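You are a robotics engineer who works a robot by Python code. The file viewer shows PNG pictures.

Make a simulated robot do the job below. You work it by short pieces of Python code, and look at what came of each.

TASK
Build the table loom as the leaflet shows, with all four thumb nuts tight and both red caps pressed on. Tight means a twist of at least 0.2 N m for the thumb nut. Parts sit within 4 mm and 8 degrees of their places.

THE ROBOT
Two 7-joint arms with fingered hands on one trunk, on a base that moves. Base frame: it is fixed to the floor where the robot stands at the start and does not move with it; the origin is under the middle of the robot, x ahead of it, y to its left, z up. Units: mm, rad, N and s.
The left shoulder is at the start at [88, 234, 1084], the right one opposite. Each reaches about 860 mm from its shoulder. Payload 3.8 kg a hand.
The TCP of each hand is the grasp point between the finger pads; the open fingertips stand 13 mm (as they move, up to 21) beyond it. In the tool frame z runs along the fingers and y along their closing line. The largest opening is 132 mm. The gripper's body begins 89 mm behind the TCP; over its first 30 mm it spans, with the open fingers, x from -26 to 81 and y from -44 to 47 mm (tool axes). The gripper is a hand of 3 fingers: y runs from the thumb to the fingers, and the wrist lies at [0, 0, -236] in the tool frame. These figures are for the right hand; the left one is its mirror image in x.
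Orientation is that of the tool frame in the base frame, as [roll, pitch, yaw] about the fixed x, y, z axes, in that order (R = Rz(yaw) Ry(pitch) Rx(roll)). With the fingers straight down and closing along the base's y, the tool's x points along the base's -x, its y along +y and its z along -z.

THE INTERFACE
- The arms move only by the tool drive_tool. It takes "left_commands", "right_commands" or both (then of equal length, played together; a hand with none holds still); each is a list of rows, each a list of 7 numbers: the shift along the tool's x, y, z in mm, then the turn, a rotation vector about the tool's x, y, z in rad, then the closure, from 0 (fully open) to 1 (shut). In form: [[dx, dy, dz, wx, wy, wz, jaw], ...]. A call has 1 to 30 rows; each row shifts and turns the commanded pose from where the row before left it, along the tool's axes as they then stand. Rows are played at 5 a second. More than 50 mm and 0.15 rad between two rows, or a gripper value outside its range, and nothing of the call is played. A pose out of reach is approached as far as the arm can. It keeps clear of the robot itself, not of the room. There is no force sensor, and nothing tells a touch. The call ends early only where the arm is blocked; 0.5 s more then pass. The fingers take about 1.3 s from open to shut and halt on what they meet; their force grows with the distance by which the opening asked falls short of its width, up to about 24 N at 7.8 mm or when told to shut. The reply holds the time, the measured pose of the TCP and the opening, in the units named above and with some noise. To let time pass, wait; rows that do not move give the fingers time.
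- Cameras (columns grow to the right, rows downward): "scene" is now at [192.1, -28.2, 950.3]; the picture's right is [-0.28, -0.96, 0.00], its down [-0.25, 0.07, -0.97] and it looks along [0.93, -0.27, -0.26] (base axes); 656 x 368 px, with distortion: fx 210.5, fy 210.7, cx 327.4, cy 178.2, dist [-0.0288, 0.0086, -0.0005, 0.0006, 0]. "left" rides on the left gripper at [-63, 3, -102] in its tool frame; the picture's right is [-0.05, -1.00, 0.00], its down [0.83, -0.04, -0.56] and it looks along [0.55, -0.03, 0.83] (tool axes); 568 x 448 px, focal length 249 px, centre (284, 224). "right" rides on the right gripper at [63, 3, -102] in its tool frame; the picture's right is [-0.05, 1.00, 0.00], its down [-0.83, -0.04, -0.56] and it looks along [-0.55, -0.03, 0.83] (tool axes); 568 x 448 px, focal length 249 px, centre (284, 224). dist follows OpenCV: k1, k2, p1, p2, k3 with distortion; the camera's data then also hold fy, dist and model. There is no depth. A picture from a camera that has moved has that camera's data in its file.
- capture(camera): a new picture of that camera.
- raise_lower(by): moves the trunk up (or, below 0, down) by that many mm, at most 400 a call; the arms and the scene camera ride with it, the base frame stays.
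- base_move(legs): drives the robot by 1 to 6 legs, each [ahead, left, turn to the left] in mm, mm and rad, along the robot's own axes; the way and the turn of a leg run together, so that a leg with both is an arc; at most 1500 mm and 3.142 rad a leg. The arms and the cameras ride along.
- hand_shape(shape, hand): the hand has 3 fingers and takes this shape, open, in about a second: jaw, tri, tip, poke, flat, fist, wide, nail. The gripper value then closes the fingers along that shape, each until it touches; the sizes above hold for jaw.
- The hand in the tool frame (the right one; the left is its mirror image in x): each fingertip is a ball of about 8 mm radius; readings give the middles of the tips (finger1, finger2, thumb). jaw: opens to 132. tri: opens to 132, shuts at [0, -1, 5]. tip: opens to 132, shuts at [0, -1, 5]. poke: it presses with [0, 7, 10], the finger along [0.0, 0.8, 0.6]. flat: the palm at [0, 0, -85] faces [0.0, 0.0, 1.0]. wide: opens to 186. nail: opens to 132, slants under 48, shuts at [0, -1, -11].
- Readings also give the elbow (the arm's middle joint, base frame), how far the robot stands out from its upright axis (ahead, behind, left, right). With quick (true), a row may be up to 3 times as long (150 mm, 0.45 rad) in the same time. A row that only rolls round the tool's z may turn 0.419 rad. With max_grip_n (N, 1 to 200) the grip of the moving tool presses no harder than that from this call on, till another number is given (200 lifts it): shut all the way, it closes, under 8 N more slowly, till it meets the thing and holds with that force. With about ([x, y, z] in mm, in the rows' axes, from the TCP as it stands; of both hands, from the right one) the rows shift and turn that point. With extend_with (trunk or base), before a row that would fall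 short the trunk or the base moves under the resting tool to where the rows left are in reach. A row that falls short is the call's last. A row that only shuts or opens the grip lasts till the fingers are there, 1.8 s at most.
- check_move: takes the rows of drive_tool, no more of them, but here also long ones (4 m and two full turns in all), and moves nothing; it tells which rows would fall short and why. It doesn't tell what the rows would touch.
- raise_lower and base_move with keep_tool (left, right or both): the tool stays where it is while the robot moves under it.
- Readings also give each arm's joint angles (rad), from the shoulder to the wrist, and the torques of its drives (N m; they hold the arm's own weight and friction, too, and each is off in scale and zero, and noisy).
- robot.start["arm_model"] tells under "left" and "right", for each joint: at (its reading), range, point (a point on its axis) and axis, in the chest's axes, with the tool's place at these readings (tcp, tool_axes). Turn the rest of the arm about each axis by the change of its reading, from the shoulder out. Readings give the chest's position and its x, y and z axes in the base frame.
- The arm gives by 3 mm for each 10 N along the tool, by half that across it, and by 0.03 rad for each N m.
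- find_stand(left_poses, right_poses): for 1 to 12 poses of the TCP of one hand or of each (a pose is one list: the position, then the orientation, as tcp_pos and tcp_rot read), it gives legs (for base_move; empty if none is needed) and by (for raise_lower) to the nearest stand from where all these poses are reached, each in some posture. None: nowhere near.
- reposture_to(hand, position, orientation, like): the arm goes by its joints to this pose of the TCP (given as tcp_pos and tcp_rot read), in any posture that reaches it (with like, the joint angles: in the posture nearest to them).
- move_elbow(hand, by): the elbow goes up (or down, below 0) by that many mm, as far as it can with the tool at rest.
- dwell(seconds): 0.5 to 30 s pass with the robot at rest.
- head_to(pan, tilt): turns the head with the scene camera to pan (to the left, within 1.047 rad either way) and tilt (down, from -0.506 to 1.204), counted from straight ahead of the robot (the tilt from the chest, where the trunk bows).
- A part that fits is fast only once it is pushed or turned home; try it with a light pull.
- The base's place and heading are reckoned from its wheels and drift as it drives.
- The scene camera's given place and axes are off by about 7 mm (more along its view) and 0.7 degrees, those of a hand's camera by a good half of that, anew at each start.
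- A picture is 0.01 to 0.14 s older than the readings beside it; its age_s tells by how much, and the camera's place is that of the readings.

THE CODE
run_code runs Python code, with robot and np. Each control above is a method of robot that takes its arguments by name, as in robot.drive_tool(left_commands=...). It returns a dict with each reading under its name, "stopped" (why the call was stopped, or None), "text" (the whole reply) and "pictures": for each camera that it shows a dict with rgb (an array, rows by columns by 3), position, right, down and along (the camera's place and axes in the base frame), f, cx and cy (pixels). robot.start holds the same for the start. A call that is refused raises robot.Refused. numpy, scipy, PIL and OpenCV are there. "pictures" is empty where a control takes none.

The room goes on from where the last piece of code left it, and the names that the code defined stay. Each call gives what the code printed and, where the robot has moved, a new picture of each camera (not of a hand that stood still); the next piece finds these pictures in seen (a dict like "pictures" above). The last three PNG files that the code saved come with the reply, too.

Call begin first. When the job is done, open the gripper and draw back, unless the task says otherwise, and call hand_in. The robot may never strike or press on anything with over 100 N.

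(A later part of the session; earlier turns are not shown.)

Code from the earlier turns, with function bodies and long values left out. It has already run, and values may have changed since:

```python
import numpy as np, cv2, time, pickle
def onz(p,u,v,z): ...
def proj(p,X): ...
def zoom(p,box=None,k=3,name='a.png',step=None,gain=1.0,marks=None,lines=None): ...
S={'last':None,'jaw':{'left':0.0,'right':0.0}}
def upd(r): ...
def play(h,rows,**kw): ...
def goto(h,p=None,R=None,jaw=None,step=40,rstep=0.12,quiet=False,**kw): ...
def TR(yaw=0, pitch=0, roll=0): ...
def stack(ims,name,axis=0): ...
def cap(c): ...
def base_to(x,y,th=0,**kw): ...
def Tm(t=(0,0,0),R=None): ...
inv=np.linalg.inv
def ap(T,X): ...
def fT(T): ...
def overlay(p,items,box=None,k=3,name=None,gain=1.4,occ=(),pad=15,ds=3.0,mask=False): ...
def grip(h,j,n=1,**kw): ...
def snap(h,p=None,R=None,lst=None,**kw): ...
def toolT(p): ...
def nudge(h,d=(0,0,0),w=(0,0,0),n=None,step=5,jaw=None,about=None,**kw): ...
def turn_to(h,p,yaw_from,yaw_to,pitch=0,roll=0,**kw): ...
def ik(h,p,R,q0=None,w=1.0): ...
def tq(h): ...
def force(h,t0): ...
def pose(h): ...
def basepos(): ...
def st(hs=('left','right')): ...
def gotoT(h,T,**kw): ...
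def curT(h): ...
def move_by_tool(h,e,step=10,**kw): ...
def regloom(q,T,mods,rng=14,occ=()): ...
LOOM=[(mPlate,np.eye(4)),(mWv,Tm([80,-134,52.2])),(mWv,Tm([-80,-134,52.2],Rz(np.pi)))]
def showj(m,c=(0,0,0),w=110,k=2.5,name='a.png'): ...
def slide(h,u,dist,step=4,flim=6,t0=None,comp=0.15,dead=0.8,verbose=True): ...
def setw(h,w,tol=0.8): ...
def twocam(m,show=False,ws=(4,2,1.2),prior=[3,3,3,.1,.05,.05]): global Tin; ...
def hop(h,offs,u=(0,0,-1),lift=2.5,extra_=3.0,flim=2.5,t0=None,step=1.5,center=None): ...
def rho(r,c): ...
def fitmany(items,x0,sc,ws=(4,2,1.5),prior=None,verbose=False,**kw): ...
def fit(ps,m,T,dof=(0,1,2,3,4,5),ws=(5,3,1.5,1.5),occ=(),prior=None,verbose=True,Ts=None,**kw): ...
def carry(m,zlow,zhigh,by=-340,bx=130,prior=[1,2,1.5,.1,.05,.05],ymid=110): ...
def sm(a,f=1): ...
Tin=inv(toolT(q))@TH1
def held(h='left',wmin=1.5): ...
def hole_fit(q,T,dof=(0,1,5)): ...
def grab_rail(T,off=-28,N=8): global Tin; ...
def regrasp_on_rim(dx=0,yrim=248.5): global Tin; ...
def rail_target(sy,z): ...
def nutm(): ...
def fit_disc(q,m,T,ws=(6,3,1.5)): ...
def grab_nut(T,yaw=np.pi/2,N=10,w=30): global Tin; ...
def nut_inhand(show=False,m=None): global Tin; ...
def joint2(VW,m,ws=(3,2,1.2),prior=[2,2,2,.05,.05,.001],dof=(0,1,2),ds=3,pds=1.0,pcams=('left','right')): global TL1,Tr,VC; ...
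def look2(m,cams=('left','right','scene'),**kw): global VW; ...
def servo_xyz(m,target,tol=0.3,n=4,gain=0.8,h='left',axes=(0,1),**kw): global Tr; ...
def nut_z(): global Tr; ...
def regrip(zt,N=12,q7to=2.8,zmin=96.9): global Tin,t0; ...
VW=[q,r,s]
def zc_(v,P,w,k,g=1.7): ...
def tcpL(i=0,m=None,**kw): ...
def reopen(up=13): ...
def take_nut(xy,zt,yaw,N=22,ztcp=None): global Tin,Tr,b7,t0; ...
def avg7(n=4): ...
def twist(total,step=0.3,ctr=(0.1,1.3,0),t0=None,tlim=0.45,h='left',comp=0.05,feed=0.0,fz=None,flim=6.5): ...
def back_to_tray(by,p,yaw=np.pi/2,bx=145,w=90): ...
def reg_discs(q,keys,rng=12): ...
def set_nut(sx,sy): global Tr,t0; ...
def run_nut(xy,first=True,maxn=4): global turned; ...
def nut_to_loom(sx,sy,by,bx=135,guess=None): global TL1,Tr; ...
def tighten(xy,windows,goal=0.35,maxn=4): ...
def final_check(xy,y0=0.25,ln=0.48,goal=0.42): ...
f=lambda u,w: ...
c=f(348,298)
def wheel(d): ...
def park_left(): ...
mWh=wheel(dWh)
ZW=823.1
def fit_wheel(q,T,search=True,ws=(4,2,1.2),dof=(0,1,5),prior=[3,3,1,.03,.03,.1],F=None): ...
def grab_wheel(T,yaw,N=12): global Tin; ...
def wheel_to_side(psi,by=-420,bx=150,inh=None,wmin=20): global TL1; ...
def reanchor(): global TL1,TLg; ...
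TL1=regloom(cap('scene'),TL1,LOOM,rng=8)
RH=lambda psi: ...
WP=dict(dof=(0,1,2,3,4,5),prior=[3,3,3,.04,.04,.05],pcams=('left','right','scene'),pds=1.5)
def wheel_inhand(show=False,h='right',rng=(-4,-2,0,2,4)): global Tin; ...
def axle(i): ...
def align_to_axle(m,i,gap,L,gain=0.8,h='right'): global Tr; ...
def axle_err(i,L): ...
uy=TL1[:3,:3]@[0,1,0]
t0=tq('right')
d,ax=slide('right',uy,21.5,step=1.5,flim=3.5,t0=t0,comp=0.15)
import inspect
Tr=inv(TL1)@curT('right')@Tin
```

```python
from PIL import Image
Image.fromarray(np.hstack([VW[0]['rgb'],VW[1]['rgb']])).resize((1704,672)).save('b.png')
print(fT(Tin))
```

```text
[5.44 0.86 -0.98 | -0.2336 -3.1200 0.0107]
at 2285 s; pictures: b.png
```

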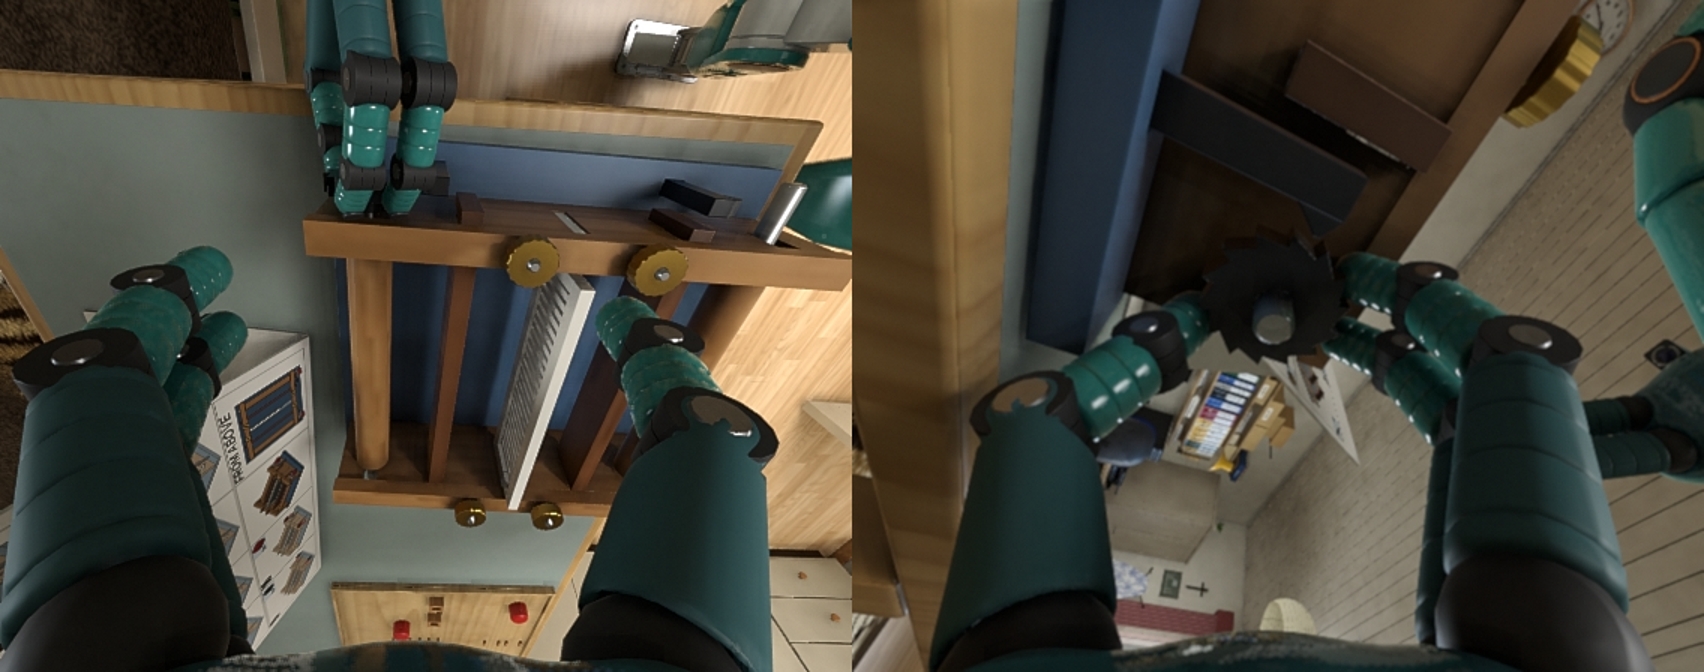

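```python
p0_=pose('right')[0].copy()
slide('right',uy,2.4,step=0.8,flim=3.0,t0=t0,comp=0)
print(force('right',t0).round(1)); print((inv(TL1)@curT('right')@Tin)[:3,3].round(1))
```

```text
slide 1:2.9[-0.1, 0.0, 0.5] 2:2.0[1.0, -0.0, -0.3] 2:4.1[-1.5, 0.0, -0.1] moved [ 0.   0.2 -0.4]
[-1.6 -4.1 -0.1 -0.  -0.   0. ]
[ 119.  -133.9   48.1]
at 2286 s; pictures: scene
```

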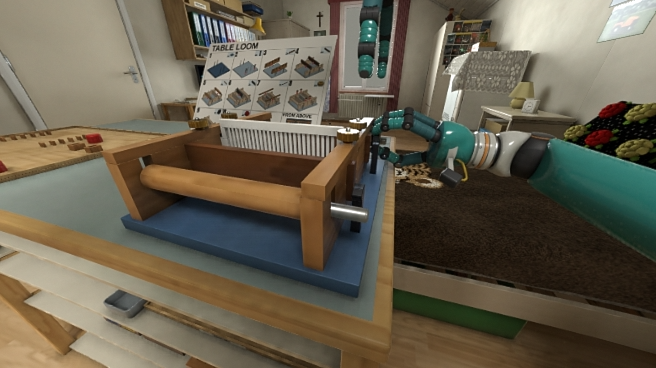

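```python
nudge('right',-uy*1.2,n=1)
play('right',[[0,0,0,0,0,0,1-w/132] for w in (36,40,44,48,50,50)])
print(force('right',t0).round(1)); st('right')
slide('right',-uy,18,step=3,flim=4,t0=t0,comp=0)
q=snap('right')
Image.fromarray(np.hstack([cap('left')['rgb'],q['rgb']])).resize((1704,672)).save('b.png')
```

```text
[ 0.7 -2.3 -0.1  0.   0.  -0. ]
right [ 735.9 -392.3  867.4] x [-0.88   0.035 -0.473] z [0.024 0.999 0.029] w 50.5 jaw q [1.052, 0.239, -0.103, 1.007, 1.876, -1.29, -2.019] elb [ 439. -694.  870.]
t 2288.5 base [ 148.8 -437.3] 0.001 trunk [-413.0, 69.0]
slide 3:0.2[0.3, -0.0, 0.6] 6:0.1[0.7, -0.0, 0.4] 9:-0.2[0.9, -0.0, 0.1] 12:0.6[0.5, -0.0, -0.1] 15:0.6[0.6, -0.0, 0.0] 18:0.6[0.8, -0.0, 0.2] moved [ -0.1 -17.5  -0.9]
at 2292 s; pictures: scene, right, b.png
```

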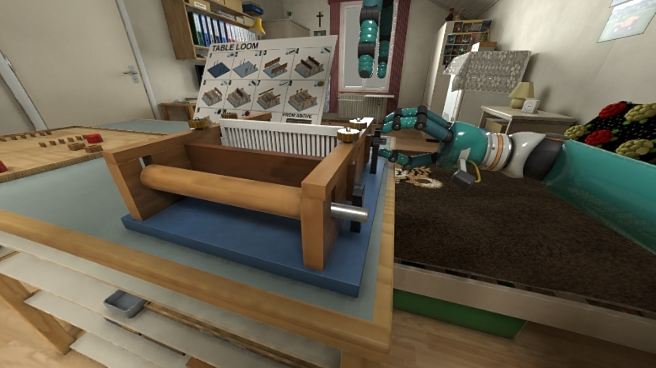

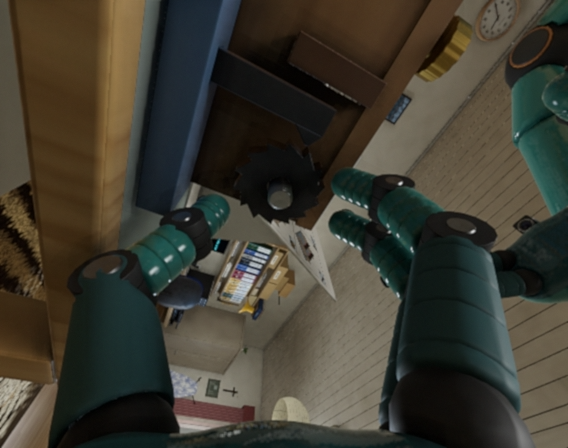

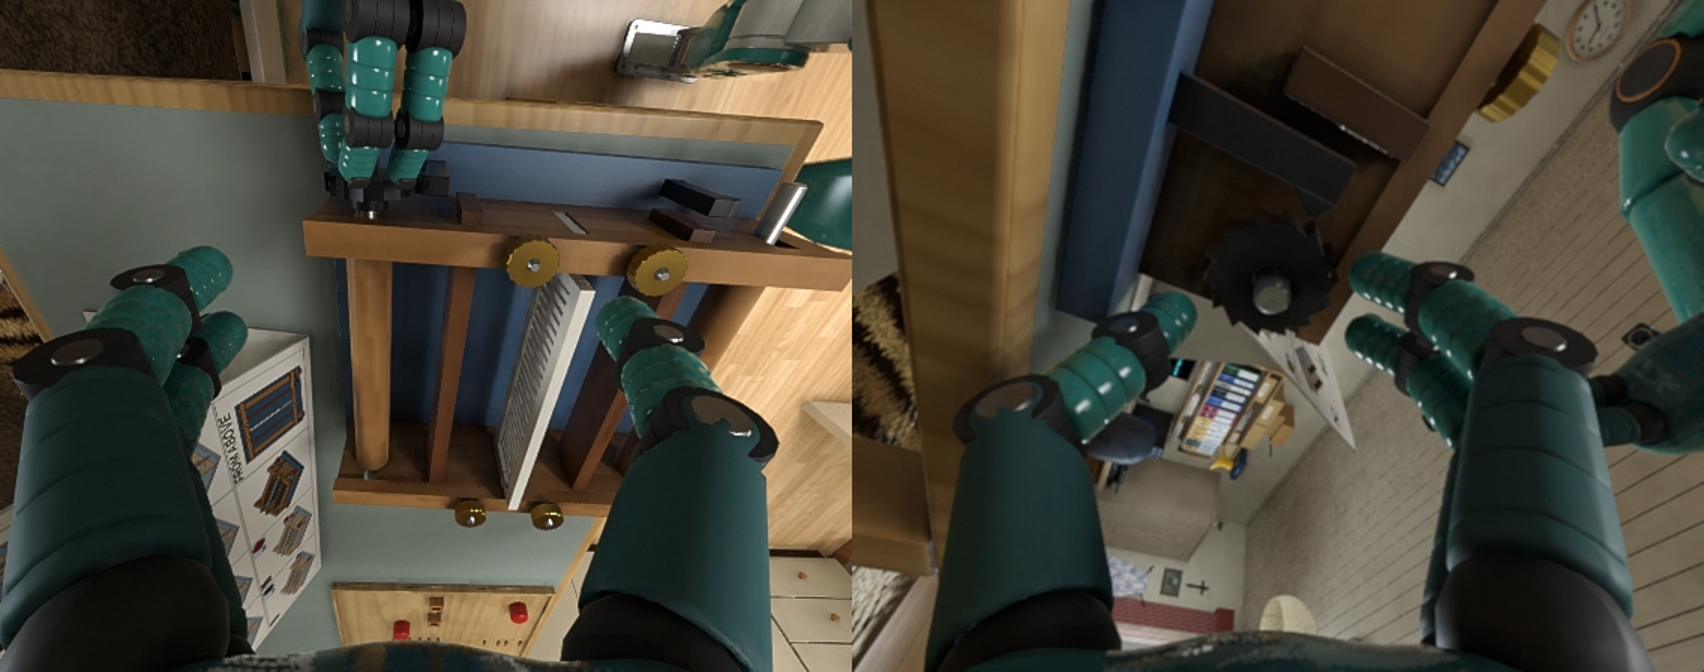

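```python
nudge('right',-uy*25,step=8)
Tr=Tm([0,1.0,0])@Tr if False else Tr
Tr[1,3]=-137
look2(mWh,ws=(3,1.5),**WP); axle_err(7,18)
showj(mWh,(0,0,0),40,6)
stack([zoom(v,proj(v,ap(TL1@Tr,[0,0,0])),40,6) for v in VC],'b.png',1) if False else None
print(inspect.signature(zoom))
```

```text
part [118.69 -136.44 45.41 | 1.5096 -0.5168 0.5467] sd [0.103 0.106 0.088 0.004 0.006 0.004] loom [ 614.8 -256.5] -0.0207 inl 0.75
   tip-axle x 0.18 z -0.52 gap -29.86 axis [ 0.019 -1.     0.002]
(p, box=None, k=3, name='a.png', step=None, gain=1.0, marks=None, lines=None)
at 2294 s; pictures: scene, right, a.png
```

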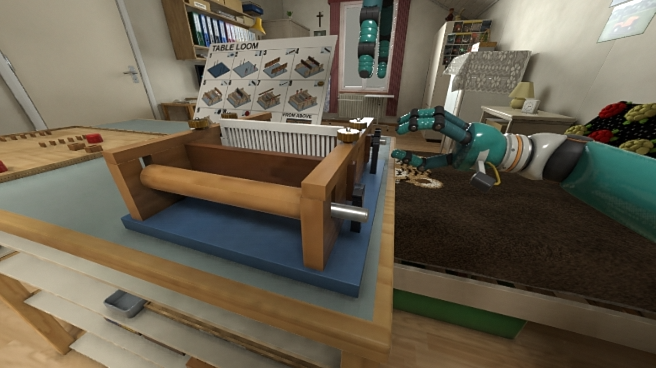

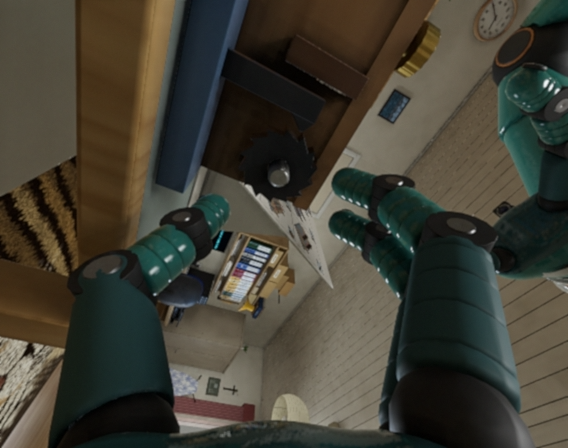

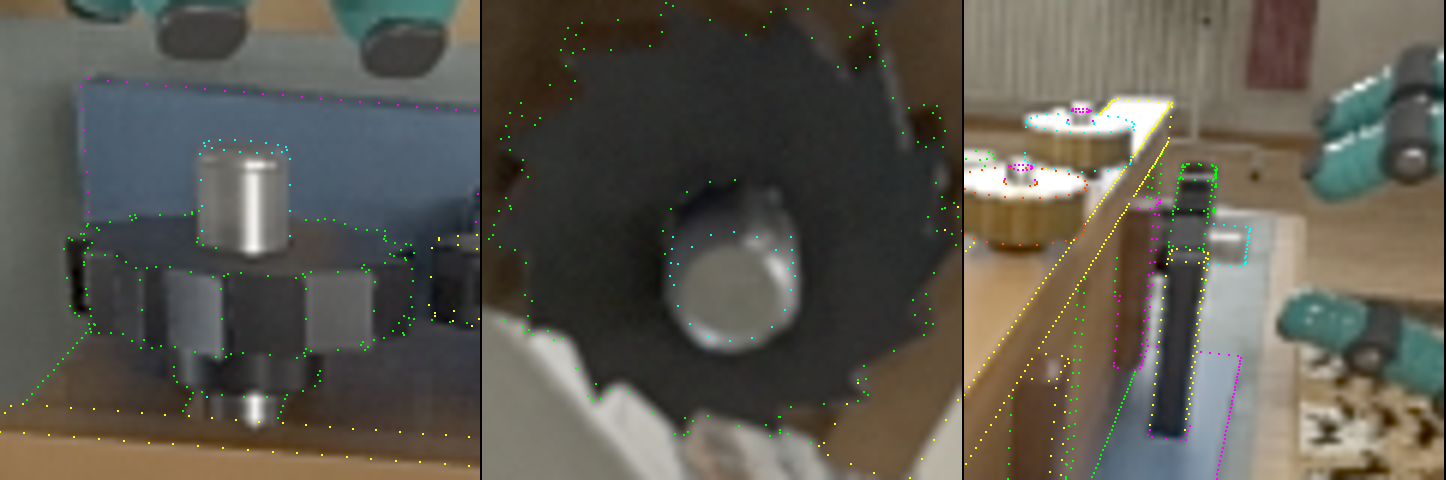

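```python
LOOM.append((mWh,Tr.copy())); LOOM[7]=(LOOM[7][0],Tm([0,1.2,0])@LOOM[7][1]); TLg=TL1.copy()
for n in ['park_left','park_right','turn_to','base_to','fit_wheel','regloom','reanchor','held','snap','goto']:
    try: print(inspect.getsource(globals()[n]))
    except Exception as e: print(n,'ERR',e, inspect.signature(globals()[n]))
st()
```

```text
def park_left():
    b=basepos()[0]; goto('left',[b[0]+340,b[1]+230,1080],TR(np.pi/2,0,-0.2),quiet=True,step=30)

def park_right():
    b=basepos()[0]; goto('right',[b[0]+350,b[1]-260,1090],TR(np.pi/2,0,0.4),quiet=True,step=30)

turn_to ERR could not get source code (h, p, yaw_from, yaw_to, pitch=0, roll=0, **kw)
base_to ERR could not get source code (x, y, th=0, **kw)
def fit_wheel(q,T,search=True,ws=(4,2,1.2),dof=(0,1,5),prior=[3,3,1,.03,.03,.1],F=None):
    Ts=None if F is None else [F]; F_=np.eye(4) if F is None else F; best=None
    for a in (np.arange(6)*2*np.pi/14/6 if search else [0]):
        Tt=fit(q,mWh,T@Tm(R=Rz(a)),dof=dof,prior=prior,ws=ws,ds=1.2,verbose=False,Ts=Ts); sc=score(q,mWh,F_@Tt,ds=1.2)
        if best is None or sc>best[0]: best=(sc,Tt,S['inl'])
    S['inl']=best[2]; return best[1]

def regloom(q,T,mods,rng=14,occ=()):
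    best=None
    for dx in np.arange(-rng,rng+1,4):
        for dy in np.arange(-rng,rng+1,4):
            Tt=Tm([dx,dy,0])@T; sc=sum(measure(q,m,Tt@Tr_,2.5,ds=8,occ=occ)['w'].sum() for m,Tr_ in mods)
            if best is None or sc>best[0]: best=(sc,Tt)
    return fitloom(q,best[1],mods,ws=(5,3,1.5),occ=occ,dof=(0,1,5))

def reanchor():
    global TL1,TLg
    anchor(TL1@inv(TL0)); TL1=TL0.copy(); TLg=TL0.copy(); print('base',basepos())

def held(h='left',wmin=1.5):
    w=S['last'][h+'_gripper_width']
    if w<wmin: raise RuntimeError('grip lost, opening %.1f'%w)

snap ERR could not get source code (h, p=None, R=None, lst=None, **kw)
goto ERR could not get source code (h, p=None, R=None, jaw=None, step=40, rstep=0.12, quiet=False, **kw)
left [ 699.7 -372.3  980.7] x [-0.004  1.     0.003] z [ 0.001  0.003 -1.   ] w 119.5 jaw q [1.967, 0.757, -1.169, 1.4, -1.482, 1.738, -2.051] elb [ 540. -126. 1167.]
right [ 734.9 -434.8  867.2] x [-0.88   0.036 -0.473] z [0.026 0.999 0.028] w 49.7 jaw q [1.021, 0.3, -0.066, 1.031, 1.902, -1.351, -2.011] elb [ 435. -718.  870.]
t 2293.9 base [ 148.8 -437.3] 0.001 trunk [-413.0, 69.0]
at 2294 s; pictures: none, as the robot has not moved
```

```python
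nudge('right',(0,-25,0),step=15)
goto('right',[640,-500,1010],RH(0.5),step=30,quiet=True)
goto('left',[660,-300,1040],TR(-np.pi/2),step=30,quiet=True)
upd(robot.raise_lower(by=70))
b=basepos()[0]
turn_to('left',[b[0]+400,b[1]+230,1090],-np.pi/2,np.pi/2,step=30); park_left()
goto('right',[b[0]+430,b[1]-150,1020],TR(0.0),step=30,quiet=True)
st()
```

```text
left [ 489.6 -208.  1078.1] x [-0.001 -0.982  0.191] z [-0.003 -0.191 -0.982] w 119.5 jaw q [1.747, 1.567, -1.309, 2.199, -1.1, 1.4, 1.004] elb [ 308.   77. 1302.]
right [ 580.3 -587.9 1020.7] x [-1.     0.005 -0.004] z [ 0.004  0.005 -1.   ] w 49.7 jaw q [1.374, 0.915, -0.874, 1.859, 1.566, -1.843, -0.361] elb [ 449. -849. 1174.]
t 2310.0 base [ 148.8 -437.3] 0.001 trunk [-482.0, 0.0]
at 2310 s; pictures: scene, right, left
```

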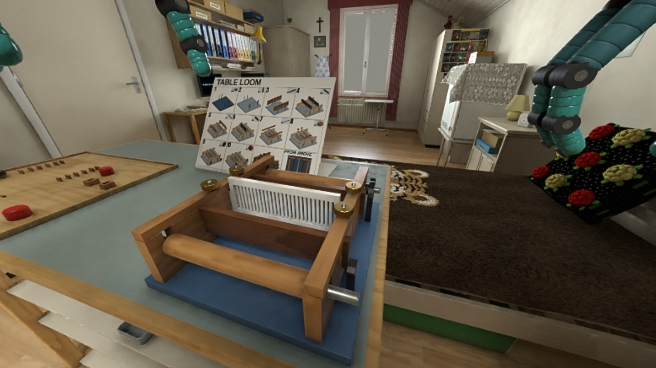

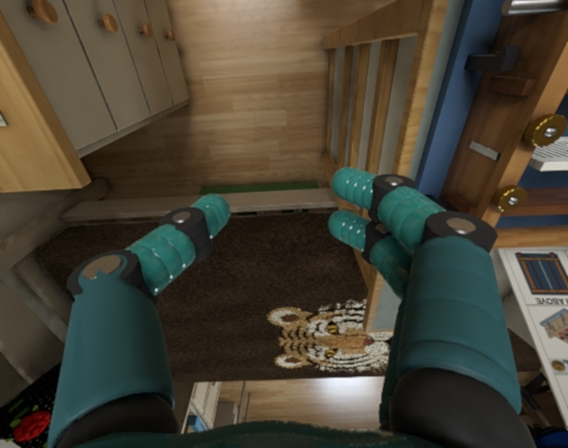

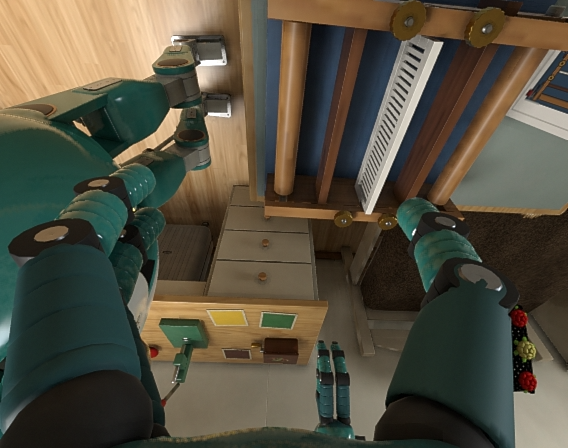

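```python
upd(robot.head_to(pan=-0.1,tilt=0.5))
base_to(140,300); base_to(140,760)
b=basepos()[0]
goto('right',[560,637,930],TR(0.0),step=30,quiet=True); st()
q=snap('right')
```

```text
base (array([151.894, 293.806]), np.float64(-0.015670940991491022)) 
base (array([142.906, 755.302]), np.float64(-0.004670940991491013)) 
left [ 481.6  984.2 1077.6] x [-0.003 -0.981  0.194] z [-0.001 -0.194 -0.981] w 119.5 jaw q [1.745, 1.569, -1.309, 2.197, -1.1, 1.401, 1.002] elb [ 300. 1269. 1301.]
right [560.4 637.  928.7] x [-1.    -0.004 -0.007] z [ 0.007 -0.004 -1.   ] w 49.7 jaw q [1.293, 0.827, -1.044, 1.88, 1.412, -1.684, -0.305] elb [ 444.  364. 1137.]
t 2324.2 base [142.9 755.5] -0.005 trunk [-481.0, 0.0]
at 2325 s; pictures: scene, right, left
```

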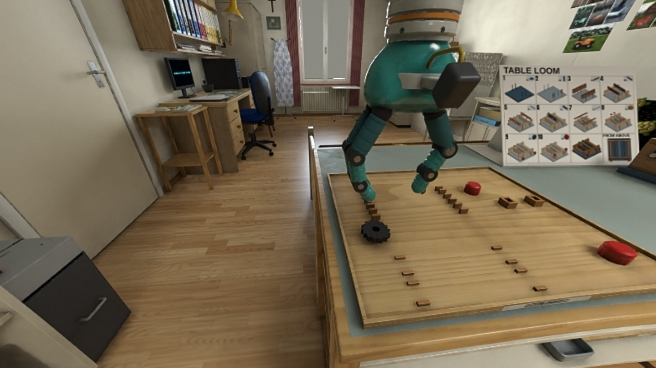

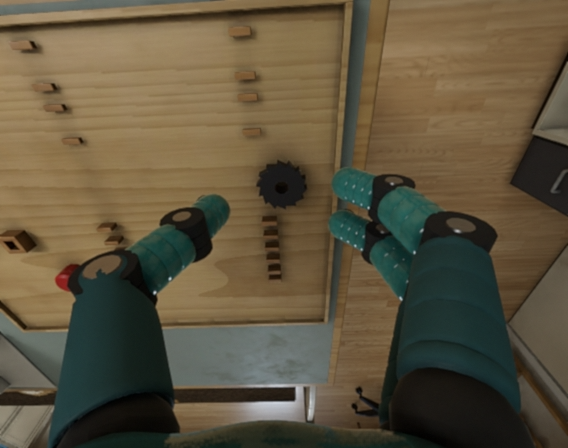

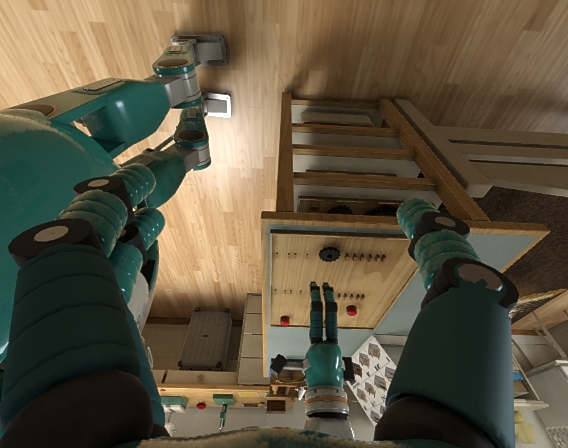

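```python
def grab_wheel(T,yaw,N=12):
    global Tin
    h='right'; R=TR(yaw); G=lambda T:Tm(T[:3,3]-R@[0,1.0,0]+[0,0,-0.3],R)
    goto(h,G(T)[:3,3]+[0,0,45],R,quiet=True,step=25); setw(h,55); gotoT(h,Tm([0,0,22])@G(T),step=10,quiet=True)
    q=snap(h); T=fit_wheel(q,T,search=True,ws=(6,3,1.5)); print(fT(T),S['inl'])
    overlay(q,[(mWh,T)],k=4,ds=1.5,pad=45,name='a.png',gain=1.6)
    e=inv(toolT(q))@Tm([0,0,22])@G(T); print(fT(e)); move_by_tool(h,e)
    return T,G
c=onz(q,(282,184),ZW); print(c)
Tw2=fit_wheel(q,Tm(c),search=True,ws=(6,3,1.5)); print(fT(Tw2),S['inl'])
Tw2,G=grab_wheel(Tw2,0.0)
```

```text
Traceback (most recent call last):
  File "code217", line 9, in <module>
    c=onz(q,(282,184),ZW); print(c)
TypeError: onz() missing 1 required positional argument: 'z'
at 2325 s; pictures: none, as the robot has not moved
```

```python
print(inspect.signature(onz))
c=onz(q,282,184,ZW); print(c)
Tw2=fit_wheel(q,Tm(c),search=True,ws=(6,3,1.5)); print(fT(Tw2),S['inl'])
Tw2,G=grab_wheel(Tw2,0.0)
```

```text
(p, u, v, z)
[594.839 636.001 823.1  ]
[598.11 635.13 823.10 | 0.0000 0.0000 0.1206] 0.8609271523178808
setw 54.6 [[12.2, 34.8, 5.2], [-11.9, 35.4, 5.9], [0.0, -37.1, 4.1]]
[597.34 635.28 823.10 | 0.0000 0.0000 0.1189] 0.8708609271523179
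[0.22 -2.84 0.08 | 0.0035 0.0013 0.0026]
at 2329 s; pictures: scene, right, a.png
```

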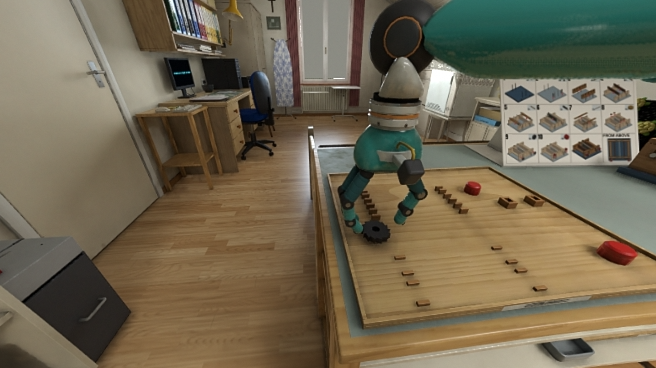

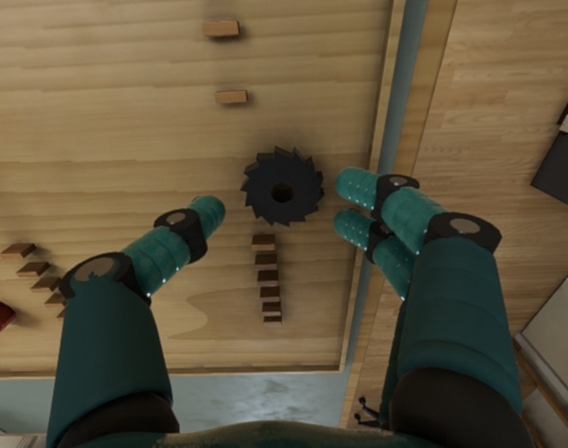

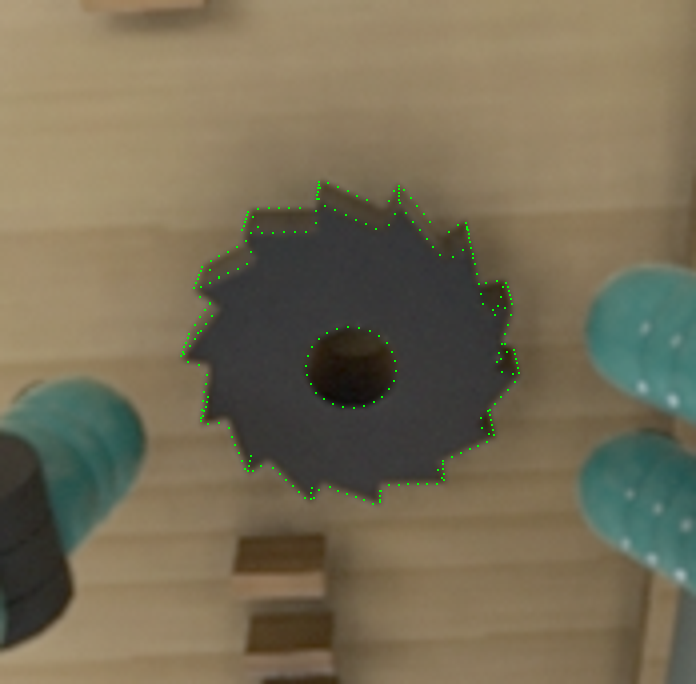

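```python
h='right'; T=Tw2
t0=tq(h); nudge(h,(0,0,-10),step=5); slide(h,(0,0,-1),12,step=3,flim=3.5,t0=t0,comp=0)
q=snap(h); T=fit_wheel(q,T,search=False,ws=(3,1.5)); e=inv(toolT(q))@G(T); print(fT(e),ap(toolT(q),q['tips'])[:,2])
if np.linalg.norm(e[:3,3])>0.9: nudge(h,toolT(q)[:3,:3]@e[:3,3],n=1)
grip(h,1.0,n=1,max_grip_n=12); print(force(h,t0).round(1))
Tin=inv(curT(h))@T
nudge(h,(0,0,15),step=4); held(h,20); print(force(h,t0).round(1))
wheel_inhand(True);
```

```text
slide 3:0.1[-0.4, -0.6, 0.0] 6:1.4[-0.6, -1.0, 0.0] 9:0.6[-0.4, -0.8, 0.0] 12:0.7[-0.5, -0.6, 0.0] moved [ -0.7   0.8 -12.7]
[0.09 -0.60 -0.32 | -0.0050 0.0008 0.0026] [817.091 816.407 818.563]
grip right 1.0 w 38.7 [[12.6, 26.3, 5.0], [-12.2, 25.7, 5.5], [0.6, -28.5, 4.1]] 
[-0.1 -0.5  0.4  0.   0.  -0. ]
[-0.  -0.  -0.3 -0.   0.   0. ]
t 2335.7 inhand [-0.21  0.4  -0.08] axis [0.003 0.009 1.   ] inl 0.96 38.3 [[12.6, 26.3, 5.0], [-12.2, 25.7, 5.5], [0.6, -28.5, 4.1]]
at 2336 s; pictures: scene, right, b.png
```

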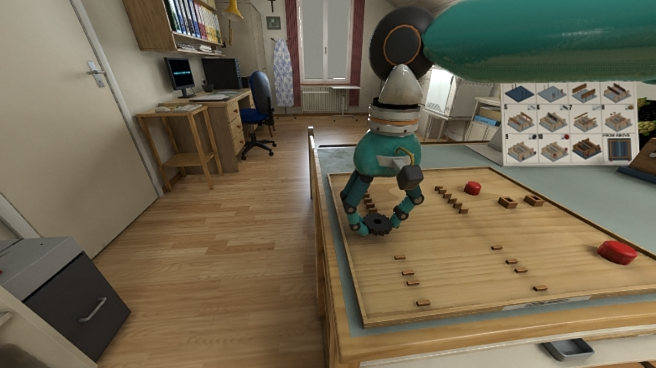

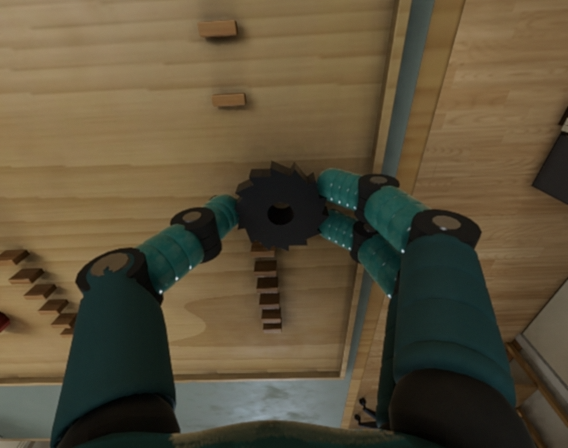

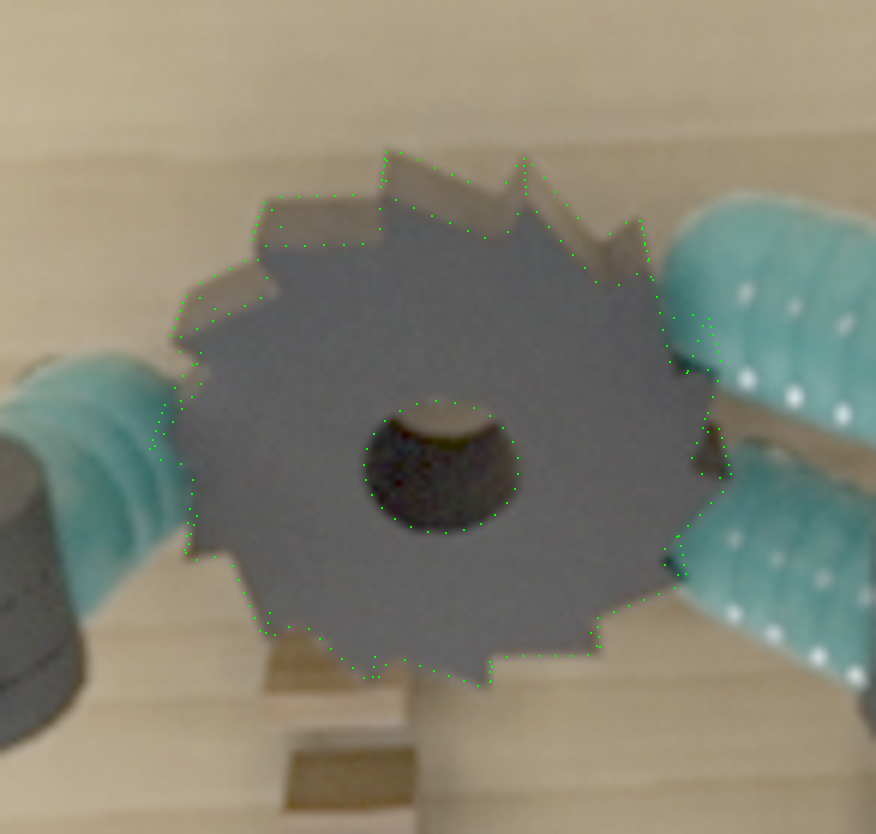

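```python
h='right'; nudge(h,(0,0,872-pose(h)[0][2]),step=10); held(h,20)
b=basepos()[0]; goto(h,[b[0]+430,b[1]-170,872],TR(0),step=20,quiet=True); held(h,20)
base_to(130,310); held(h,20); wheel_inhand()
b=basepos()[0]
goto(h,[b[0]+420,b[1]-150,990],TR(-0.2),step=20,quiet=True); held(h,20)
goto(h,[b[0]+420,b[1]+20,990],TR(-0.3),step=20,quiet=True); held(h,20)
upd(robot.head_to(pan=0.3,tilt=0.5))
st()
```

```text
base (array([132.989, 318.412]), np.float64(0.006329059008508997)) 
t 2342.8 inhand [-0.34  0.78  0.01] axis [ 0.012 -0.003  1.   ] inl 0.93 38.0 [[12.6, 26.3, 5.0], [-12.4, 28.0, 5.2], [0.6, -28.5, 4.1]]
left [ 470.5  550.  1077.6] x [ 0.006 -0.981  0.192] z [-0.003 -0.192 -0.981] w 119.5 jaw q [1.749, 1.571, -1.307, 2.199, -1.098, 1.401, 1.004] elb [ 288.  832. 1301.]
right [553.1 338.8 989.7] x [-0.953  0.301 -0.003] z [ 0.004  0.002 -1.   ] w 38.0 jaw q [1.576, 0.499, -1.098, 1.616, 1.515, -1.728, 0.157] elb [ 477.   54. 1180.]
t 2348.0 base [133.  318.2] 0.006 trunk [-481.0, 0.0]
at 2348 s; pictures: scene, right, left
```

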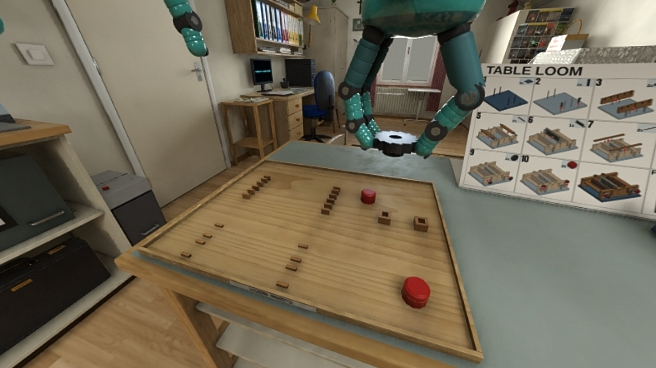

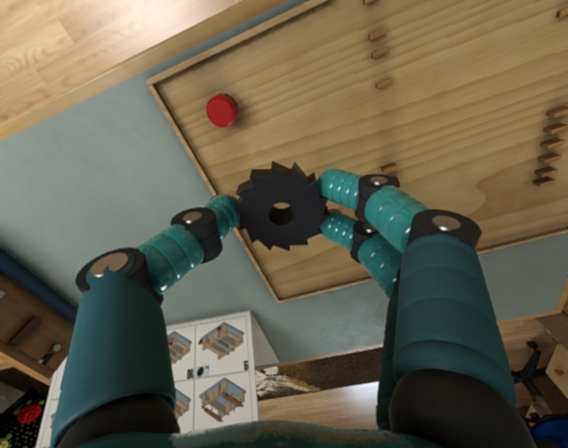

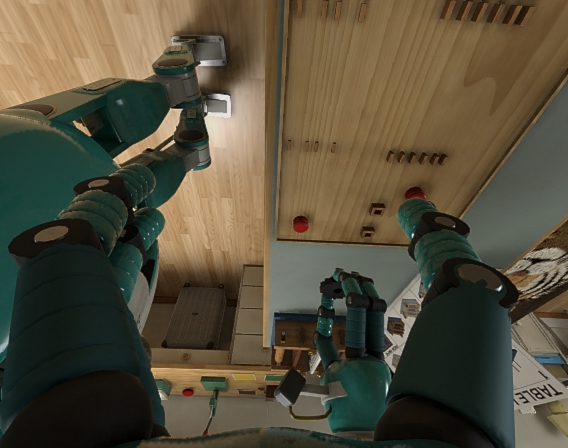

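```python
base_to(115,-410); held(h,20); wheel_inhand()
TL1=regloom(cap('scene'),TLg,LOOM,rng=16); print(fT(TL1)); st()
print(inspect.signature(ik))
```

```text
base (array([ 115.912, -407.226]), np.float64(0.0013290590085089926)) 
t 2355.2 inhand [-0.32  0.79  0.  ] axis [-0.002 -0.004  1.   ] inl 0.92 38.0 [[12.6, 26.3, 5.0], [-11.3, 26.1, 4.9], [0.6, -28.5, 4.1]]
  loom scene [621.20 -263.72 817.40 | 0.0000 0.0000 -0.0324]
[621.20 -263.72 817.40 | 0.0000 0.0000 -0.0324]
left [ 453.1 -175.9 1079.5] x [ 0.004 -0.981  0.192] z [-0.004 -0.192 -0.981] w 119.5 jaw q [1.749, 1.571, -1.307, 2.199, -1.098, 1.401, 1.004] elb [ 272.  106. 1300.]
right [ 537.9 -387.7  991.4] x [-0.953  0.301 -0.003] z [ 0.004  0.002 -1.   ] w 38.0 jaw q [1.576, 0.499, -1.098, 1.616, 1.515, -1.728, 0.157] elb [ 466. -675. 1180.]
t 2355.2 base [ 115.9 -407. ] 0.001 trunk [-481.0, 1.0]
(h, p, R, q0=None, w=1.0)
at 2355 s; pictures: scene, right, left
```

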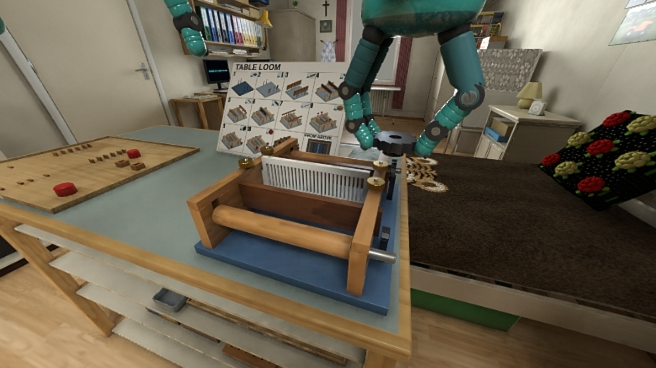

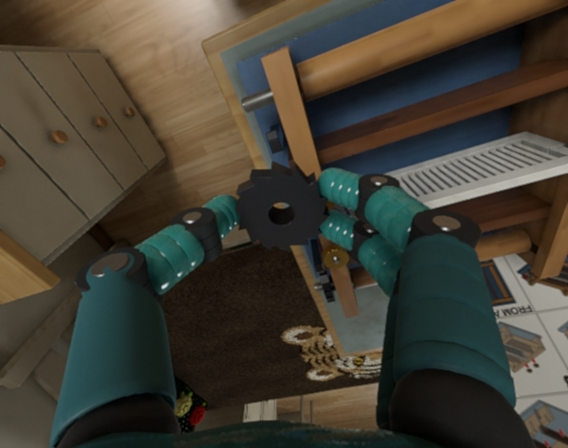

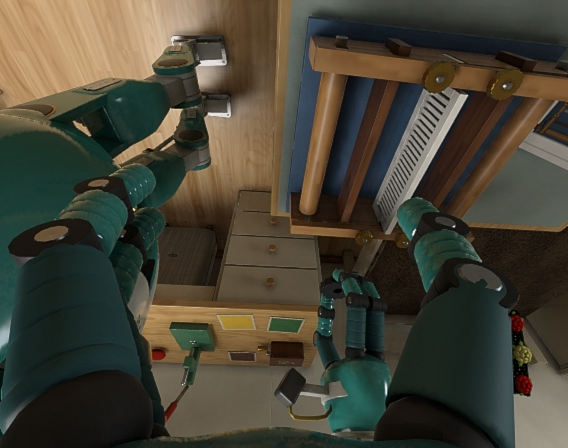

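```python
reanchor()
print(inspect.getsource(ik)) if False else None
am=robot.start['arm_model']['right']; print([j['range'] for j in am['joints']] if isinstance(am,dict) and 'joints' in am else am.keys() if isinstance(am,dict) else am)
for psi in (-0.5,-0.3,0):
    for y in (-205,-137):
        print(psi,y,ik('right',ap(TL1,[-118,y,46]),RH(psi)))
```

```text
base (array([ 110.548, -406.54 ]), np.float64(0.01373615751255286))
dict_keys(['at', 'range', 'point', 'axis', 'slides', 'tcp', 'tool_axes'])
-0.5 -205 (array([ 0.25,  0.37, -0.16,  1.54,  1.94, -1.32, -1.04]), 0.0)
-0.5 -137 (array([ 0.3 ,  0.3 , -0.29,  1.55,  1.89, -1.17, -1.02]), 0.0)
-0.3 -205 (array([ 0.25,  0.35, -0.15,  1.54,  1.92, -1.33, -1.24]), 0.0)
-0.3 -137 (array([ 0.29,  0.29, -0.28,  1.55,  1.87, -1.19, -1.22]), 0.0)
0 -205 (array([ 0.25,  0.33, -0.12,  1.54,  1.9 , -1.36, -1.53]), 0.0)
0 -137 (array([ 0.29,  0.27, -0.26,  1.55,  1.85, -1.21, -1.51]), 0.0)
at 2355 s; pictures: none, as the robot has not moved
```

```python
psi=-0.5
goto(h,[510,-400,1020],RH(psi),step=20,rstep=0.08); held(h,20); wheel_inhand()
goto(h,ap(TL1,[-118,-205,170]),RH(psi),step=20,quiet=True); held(h,20)
goto(h,ap(TL1,[-118,-205,46]),RH(psi),step=15); held(h,20); wheel_inhand()
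st()
```

```text
goto right [ 510.1 -401.4 1018.7] err [ 0.1 -1.4 -1.3] [ 0.003  0.006 -0.005] w 38.0
t 2360.0 inhand [-0.47  0.8   0.36] axis [ 0.022 -0.004  1.   ] inl 0.87 38.0 [[12.6, 26.3, 5.0], [-11.3, 26.1, 4.9], [0.6, -28.5, 4.1]]
goto right [ 490.3 -458.3  862.8] err [-1.6  1.3 -0.6] [-0.001  0.004  0.003] w 38.0
t 2363.9 inhand [-0.31  0.81 -0.08] axis [ 0.024 -0.005  1.   ] inl 0.91 38.0 [[12.6, 26.3, 5.0], [-11.3, 26.1, 4.9], [0.6, -28.5, 4.1]]
left [ 444.8 -171.3 1079.4] x [ 0.016 -0.981  0.192] z [-0.001 -0.192 -0.981] w 119.5 jaw q [1.751, 1.573, -1.306, 2.201, -1.098, 1.403, 1.004] elb [ 260.  111. 1303.]
right [ 490.3 -458.4  862.7] x [-0.876  0.018  0.481] z [ 0.019  1.    -0.003] w 38.0 jaw q [0.284, 0.518, -0.344, 1.552, 2.124, -1.166, -1.115] elb [ 208. -793.  902.]
t 2363.9 base [ 110.5 -406.6] 0.014 trunk [-481.0, 1.0]
at 2364 s; pictures: scene, right
```

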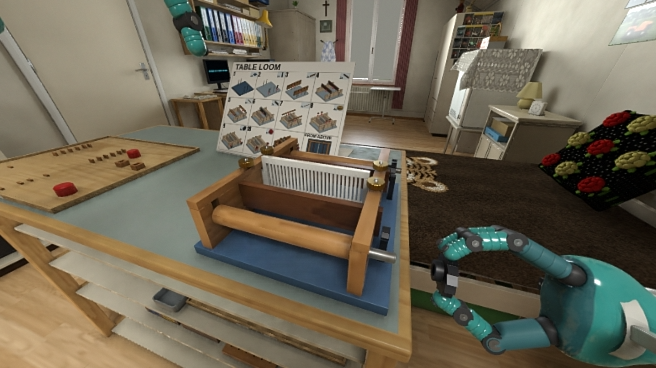

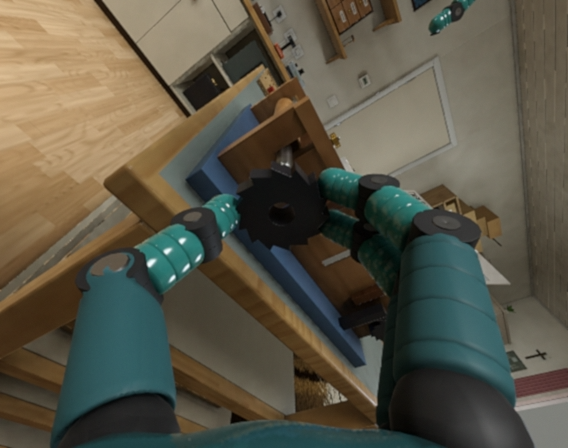

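```python
print(ik('left',[500,-372,985],TR(-np.pi/2)))
turn_to('left',[500,-300,1040],np.pi/2,-np.pi/2,step=30)
goto('left',[500,-372,985],TR(-np.pi/2),step=20)
Tr=inv(TL1)@curT('right')@Tin; print(fT(Tr))
look2(mWh,ws=(5,3,1.5),**WP); axle_err(8,18); showj(mWh,(0,0,-20),55,4); st()
```

```text
(array([ 2.77,  0.18, -2.57,  2.16,  0.71,  0.16,  3.  ]), 91.3)
goto left [ 498.4 -373.4  982.8] err [-1.6 -1.4 -2.2] [-0.001 -0.005 -0.003] w 119.5
[-118.77 -204.17 45.96 | 1.5509 0.3131 -0.2738]
part [-119.34 -206.19 45.74 | 1.5501 0.2928 -0.2795] sd [0.109 0.104 0.077 0.006 0.004 0.004] loom [ 614.5 -256.7] -0.0219 inl 0.78
   tip-axle x -1.79 z -0.55 gap 40.02 axis [ 0.009 -1.     0.   ]
left [ 498.2 -373.   983. ] x [ 0.003  1.    -0.003] z [ 0.005 -0.003 -1.   ] w 119.5 jaw q [1.649, 0.703, -1.267, 1.861, -1.508, 1.559, -1.663] elb [ 443.  -80. 1220.]
right [ 490.3 -458.5  862.8] x [-0.876  0.018  0.481] z [ 0.019  1.    -0.003] w 38.0 jaw q [0.284, 0.518, -0.344, 1.552, 2.124, -1.166, -1.115] elb [ 205. -791.  901.]
t 2372.3 base [ 110.5 -406.7] 0.014 trunk [-481.0, 1.0]
at 2372 s; pictures: scene, left, a.png
```

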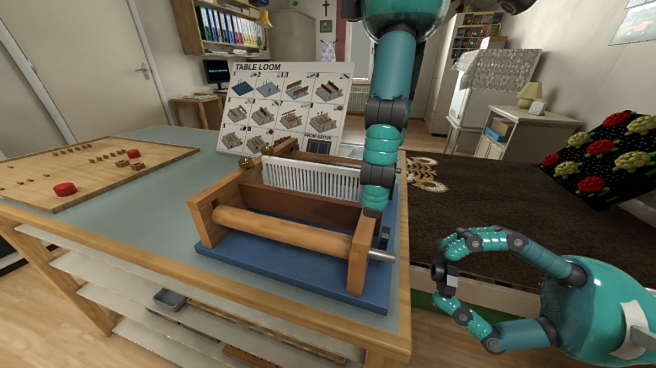

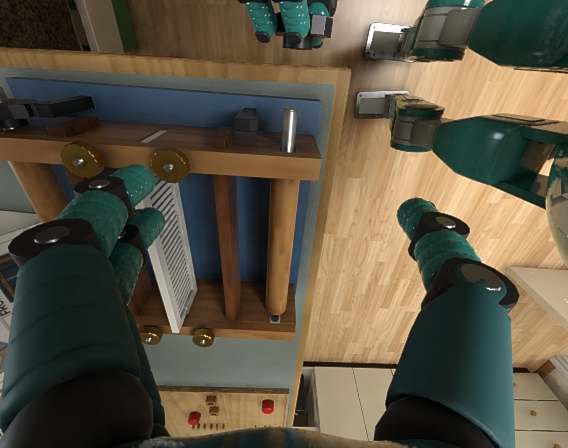

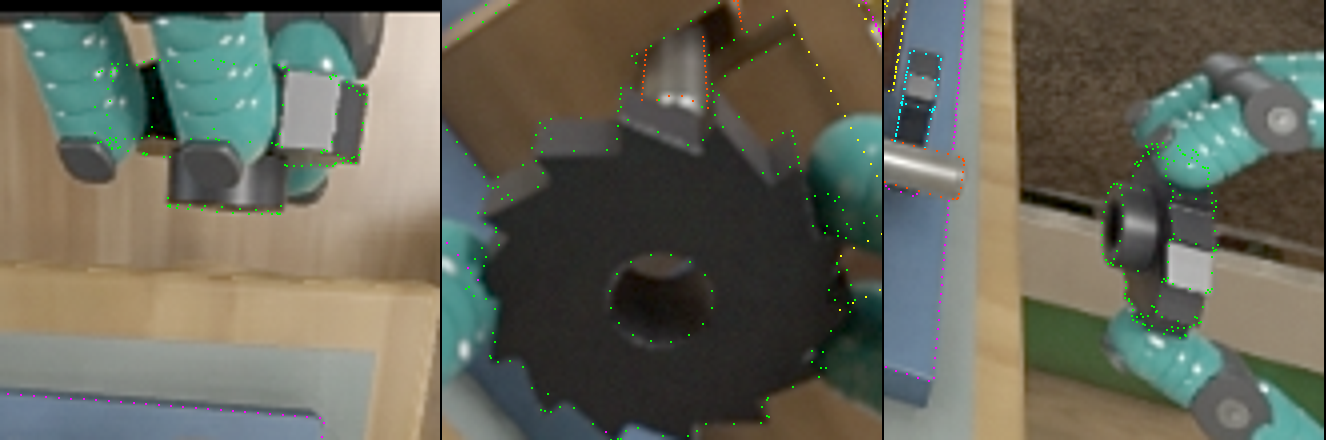

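```python
align_to_axle(mWh,8,8,18); look2(mWh,ws=(4,2,1.2),**WP); axle_err(8,18)
align_to_axle(mWh,8,3,18); look2(mWh,ws=(3,1.5),**WP); axle_err(8,18)
showj(mWh,(0,0,-15),45,5)
```

```text
part [-117.78 -174.01 46.82 | 1.5592 0.2888 -0.2853] sd [0.11  0.112 0.092 0.007 0.005 0.005] loom [ 614.7 -256.6] -0.0214 inl 0.82
   tip-axle x -0.03 z 0.68 gap 7.84 axis [ 0.001 -1.    -0.008]
part [-117.91 -169.04 46.04 | 1.5514 0.2808 -0.2836] sd [0.108 0.105 0.098 0.007 0.006 0.005] loom [ 614.5 -256.9] -0.0217 inl 0.79
   tip-axle x -0.11 z -0.27 gap 2.88 axis [-0.002 -1.     0.001]
at 2376 s; pictures: scene, right, a.png
```

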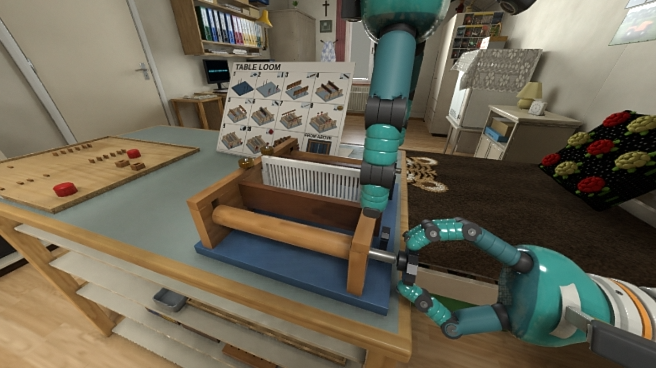

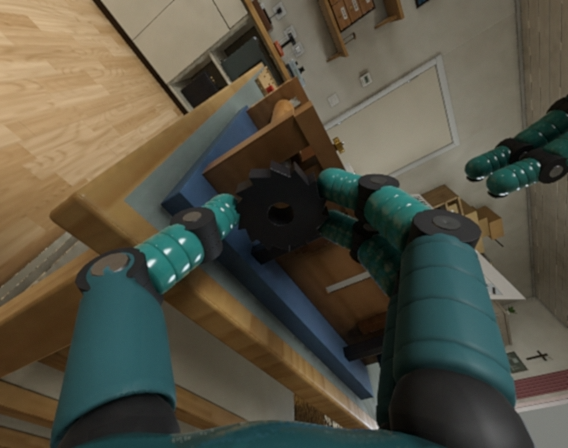

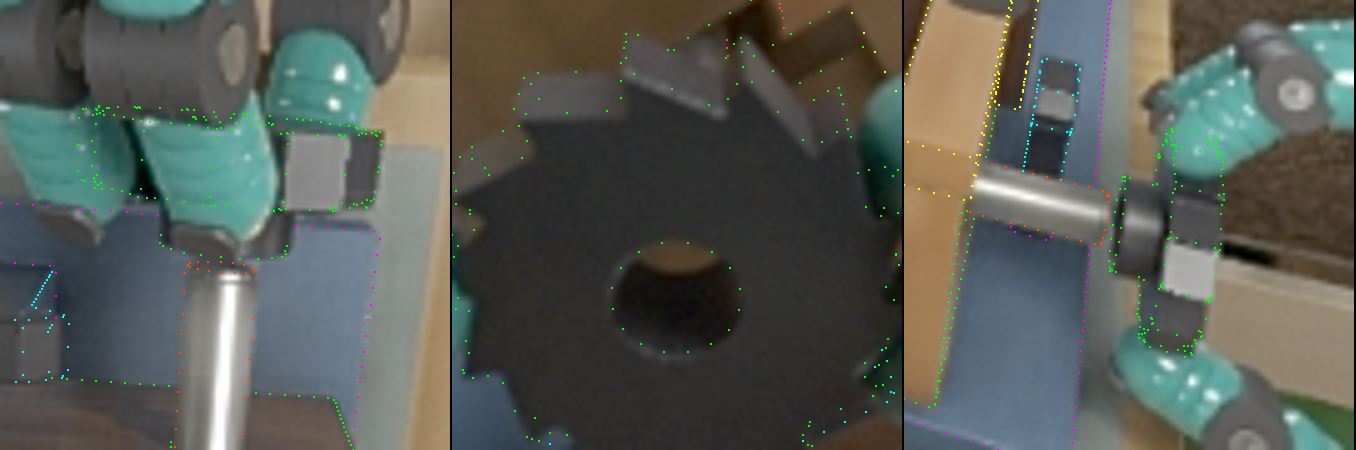

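```python
E,u=axle(8); uy=TL1[:3,:3]@(-u); t0=tq('right')
slide('right',uy,16,step=2,flim=3.5,t0=t0,comp=0)
Tr=Tm(-u*16)@Tr; look2(mWh,ws=(3,1.5),**WP); axle_err(8,18); showj(mWh,(0,0,-10),45,5)
```

```text
slide 2:2.2[-0.4, 0.0, 0.2] 4:1.1[-0.1, 0.0, -0.2] 6:2.1[-1.1, 0.0, 0.4] 8:1.3[-0.4, 0.0, -0.1] 10:2.8[-0.8, 0.0, -0.1] 12:1.4[-0.9, 0.0, -0.5] 14:2.7[-0.4, 0.0, 0.3] 16:3.0[-0.9, 0.0, -0.3] moved [ 1.5 16.6  0.6]
part [-117.47 -152.56 46.43 | 1.5368 0.2958 -0.2462] sd [0.12  0.135 0.148 0.01  0.007 0.006] loom [ 614.8 -256.9] -0.0219 inl 0.79
   tip-axle x -0.28 z -0.05 gap -13.59 axis [ 0.034 -0.999  0.011]
at 2381 s; pictures: scene, right, a.png
```

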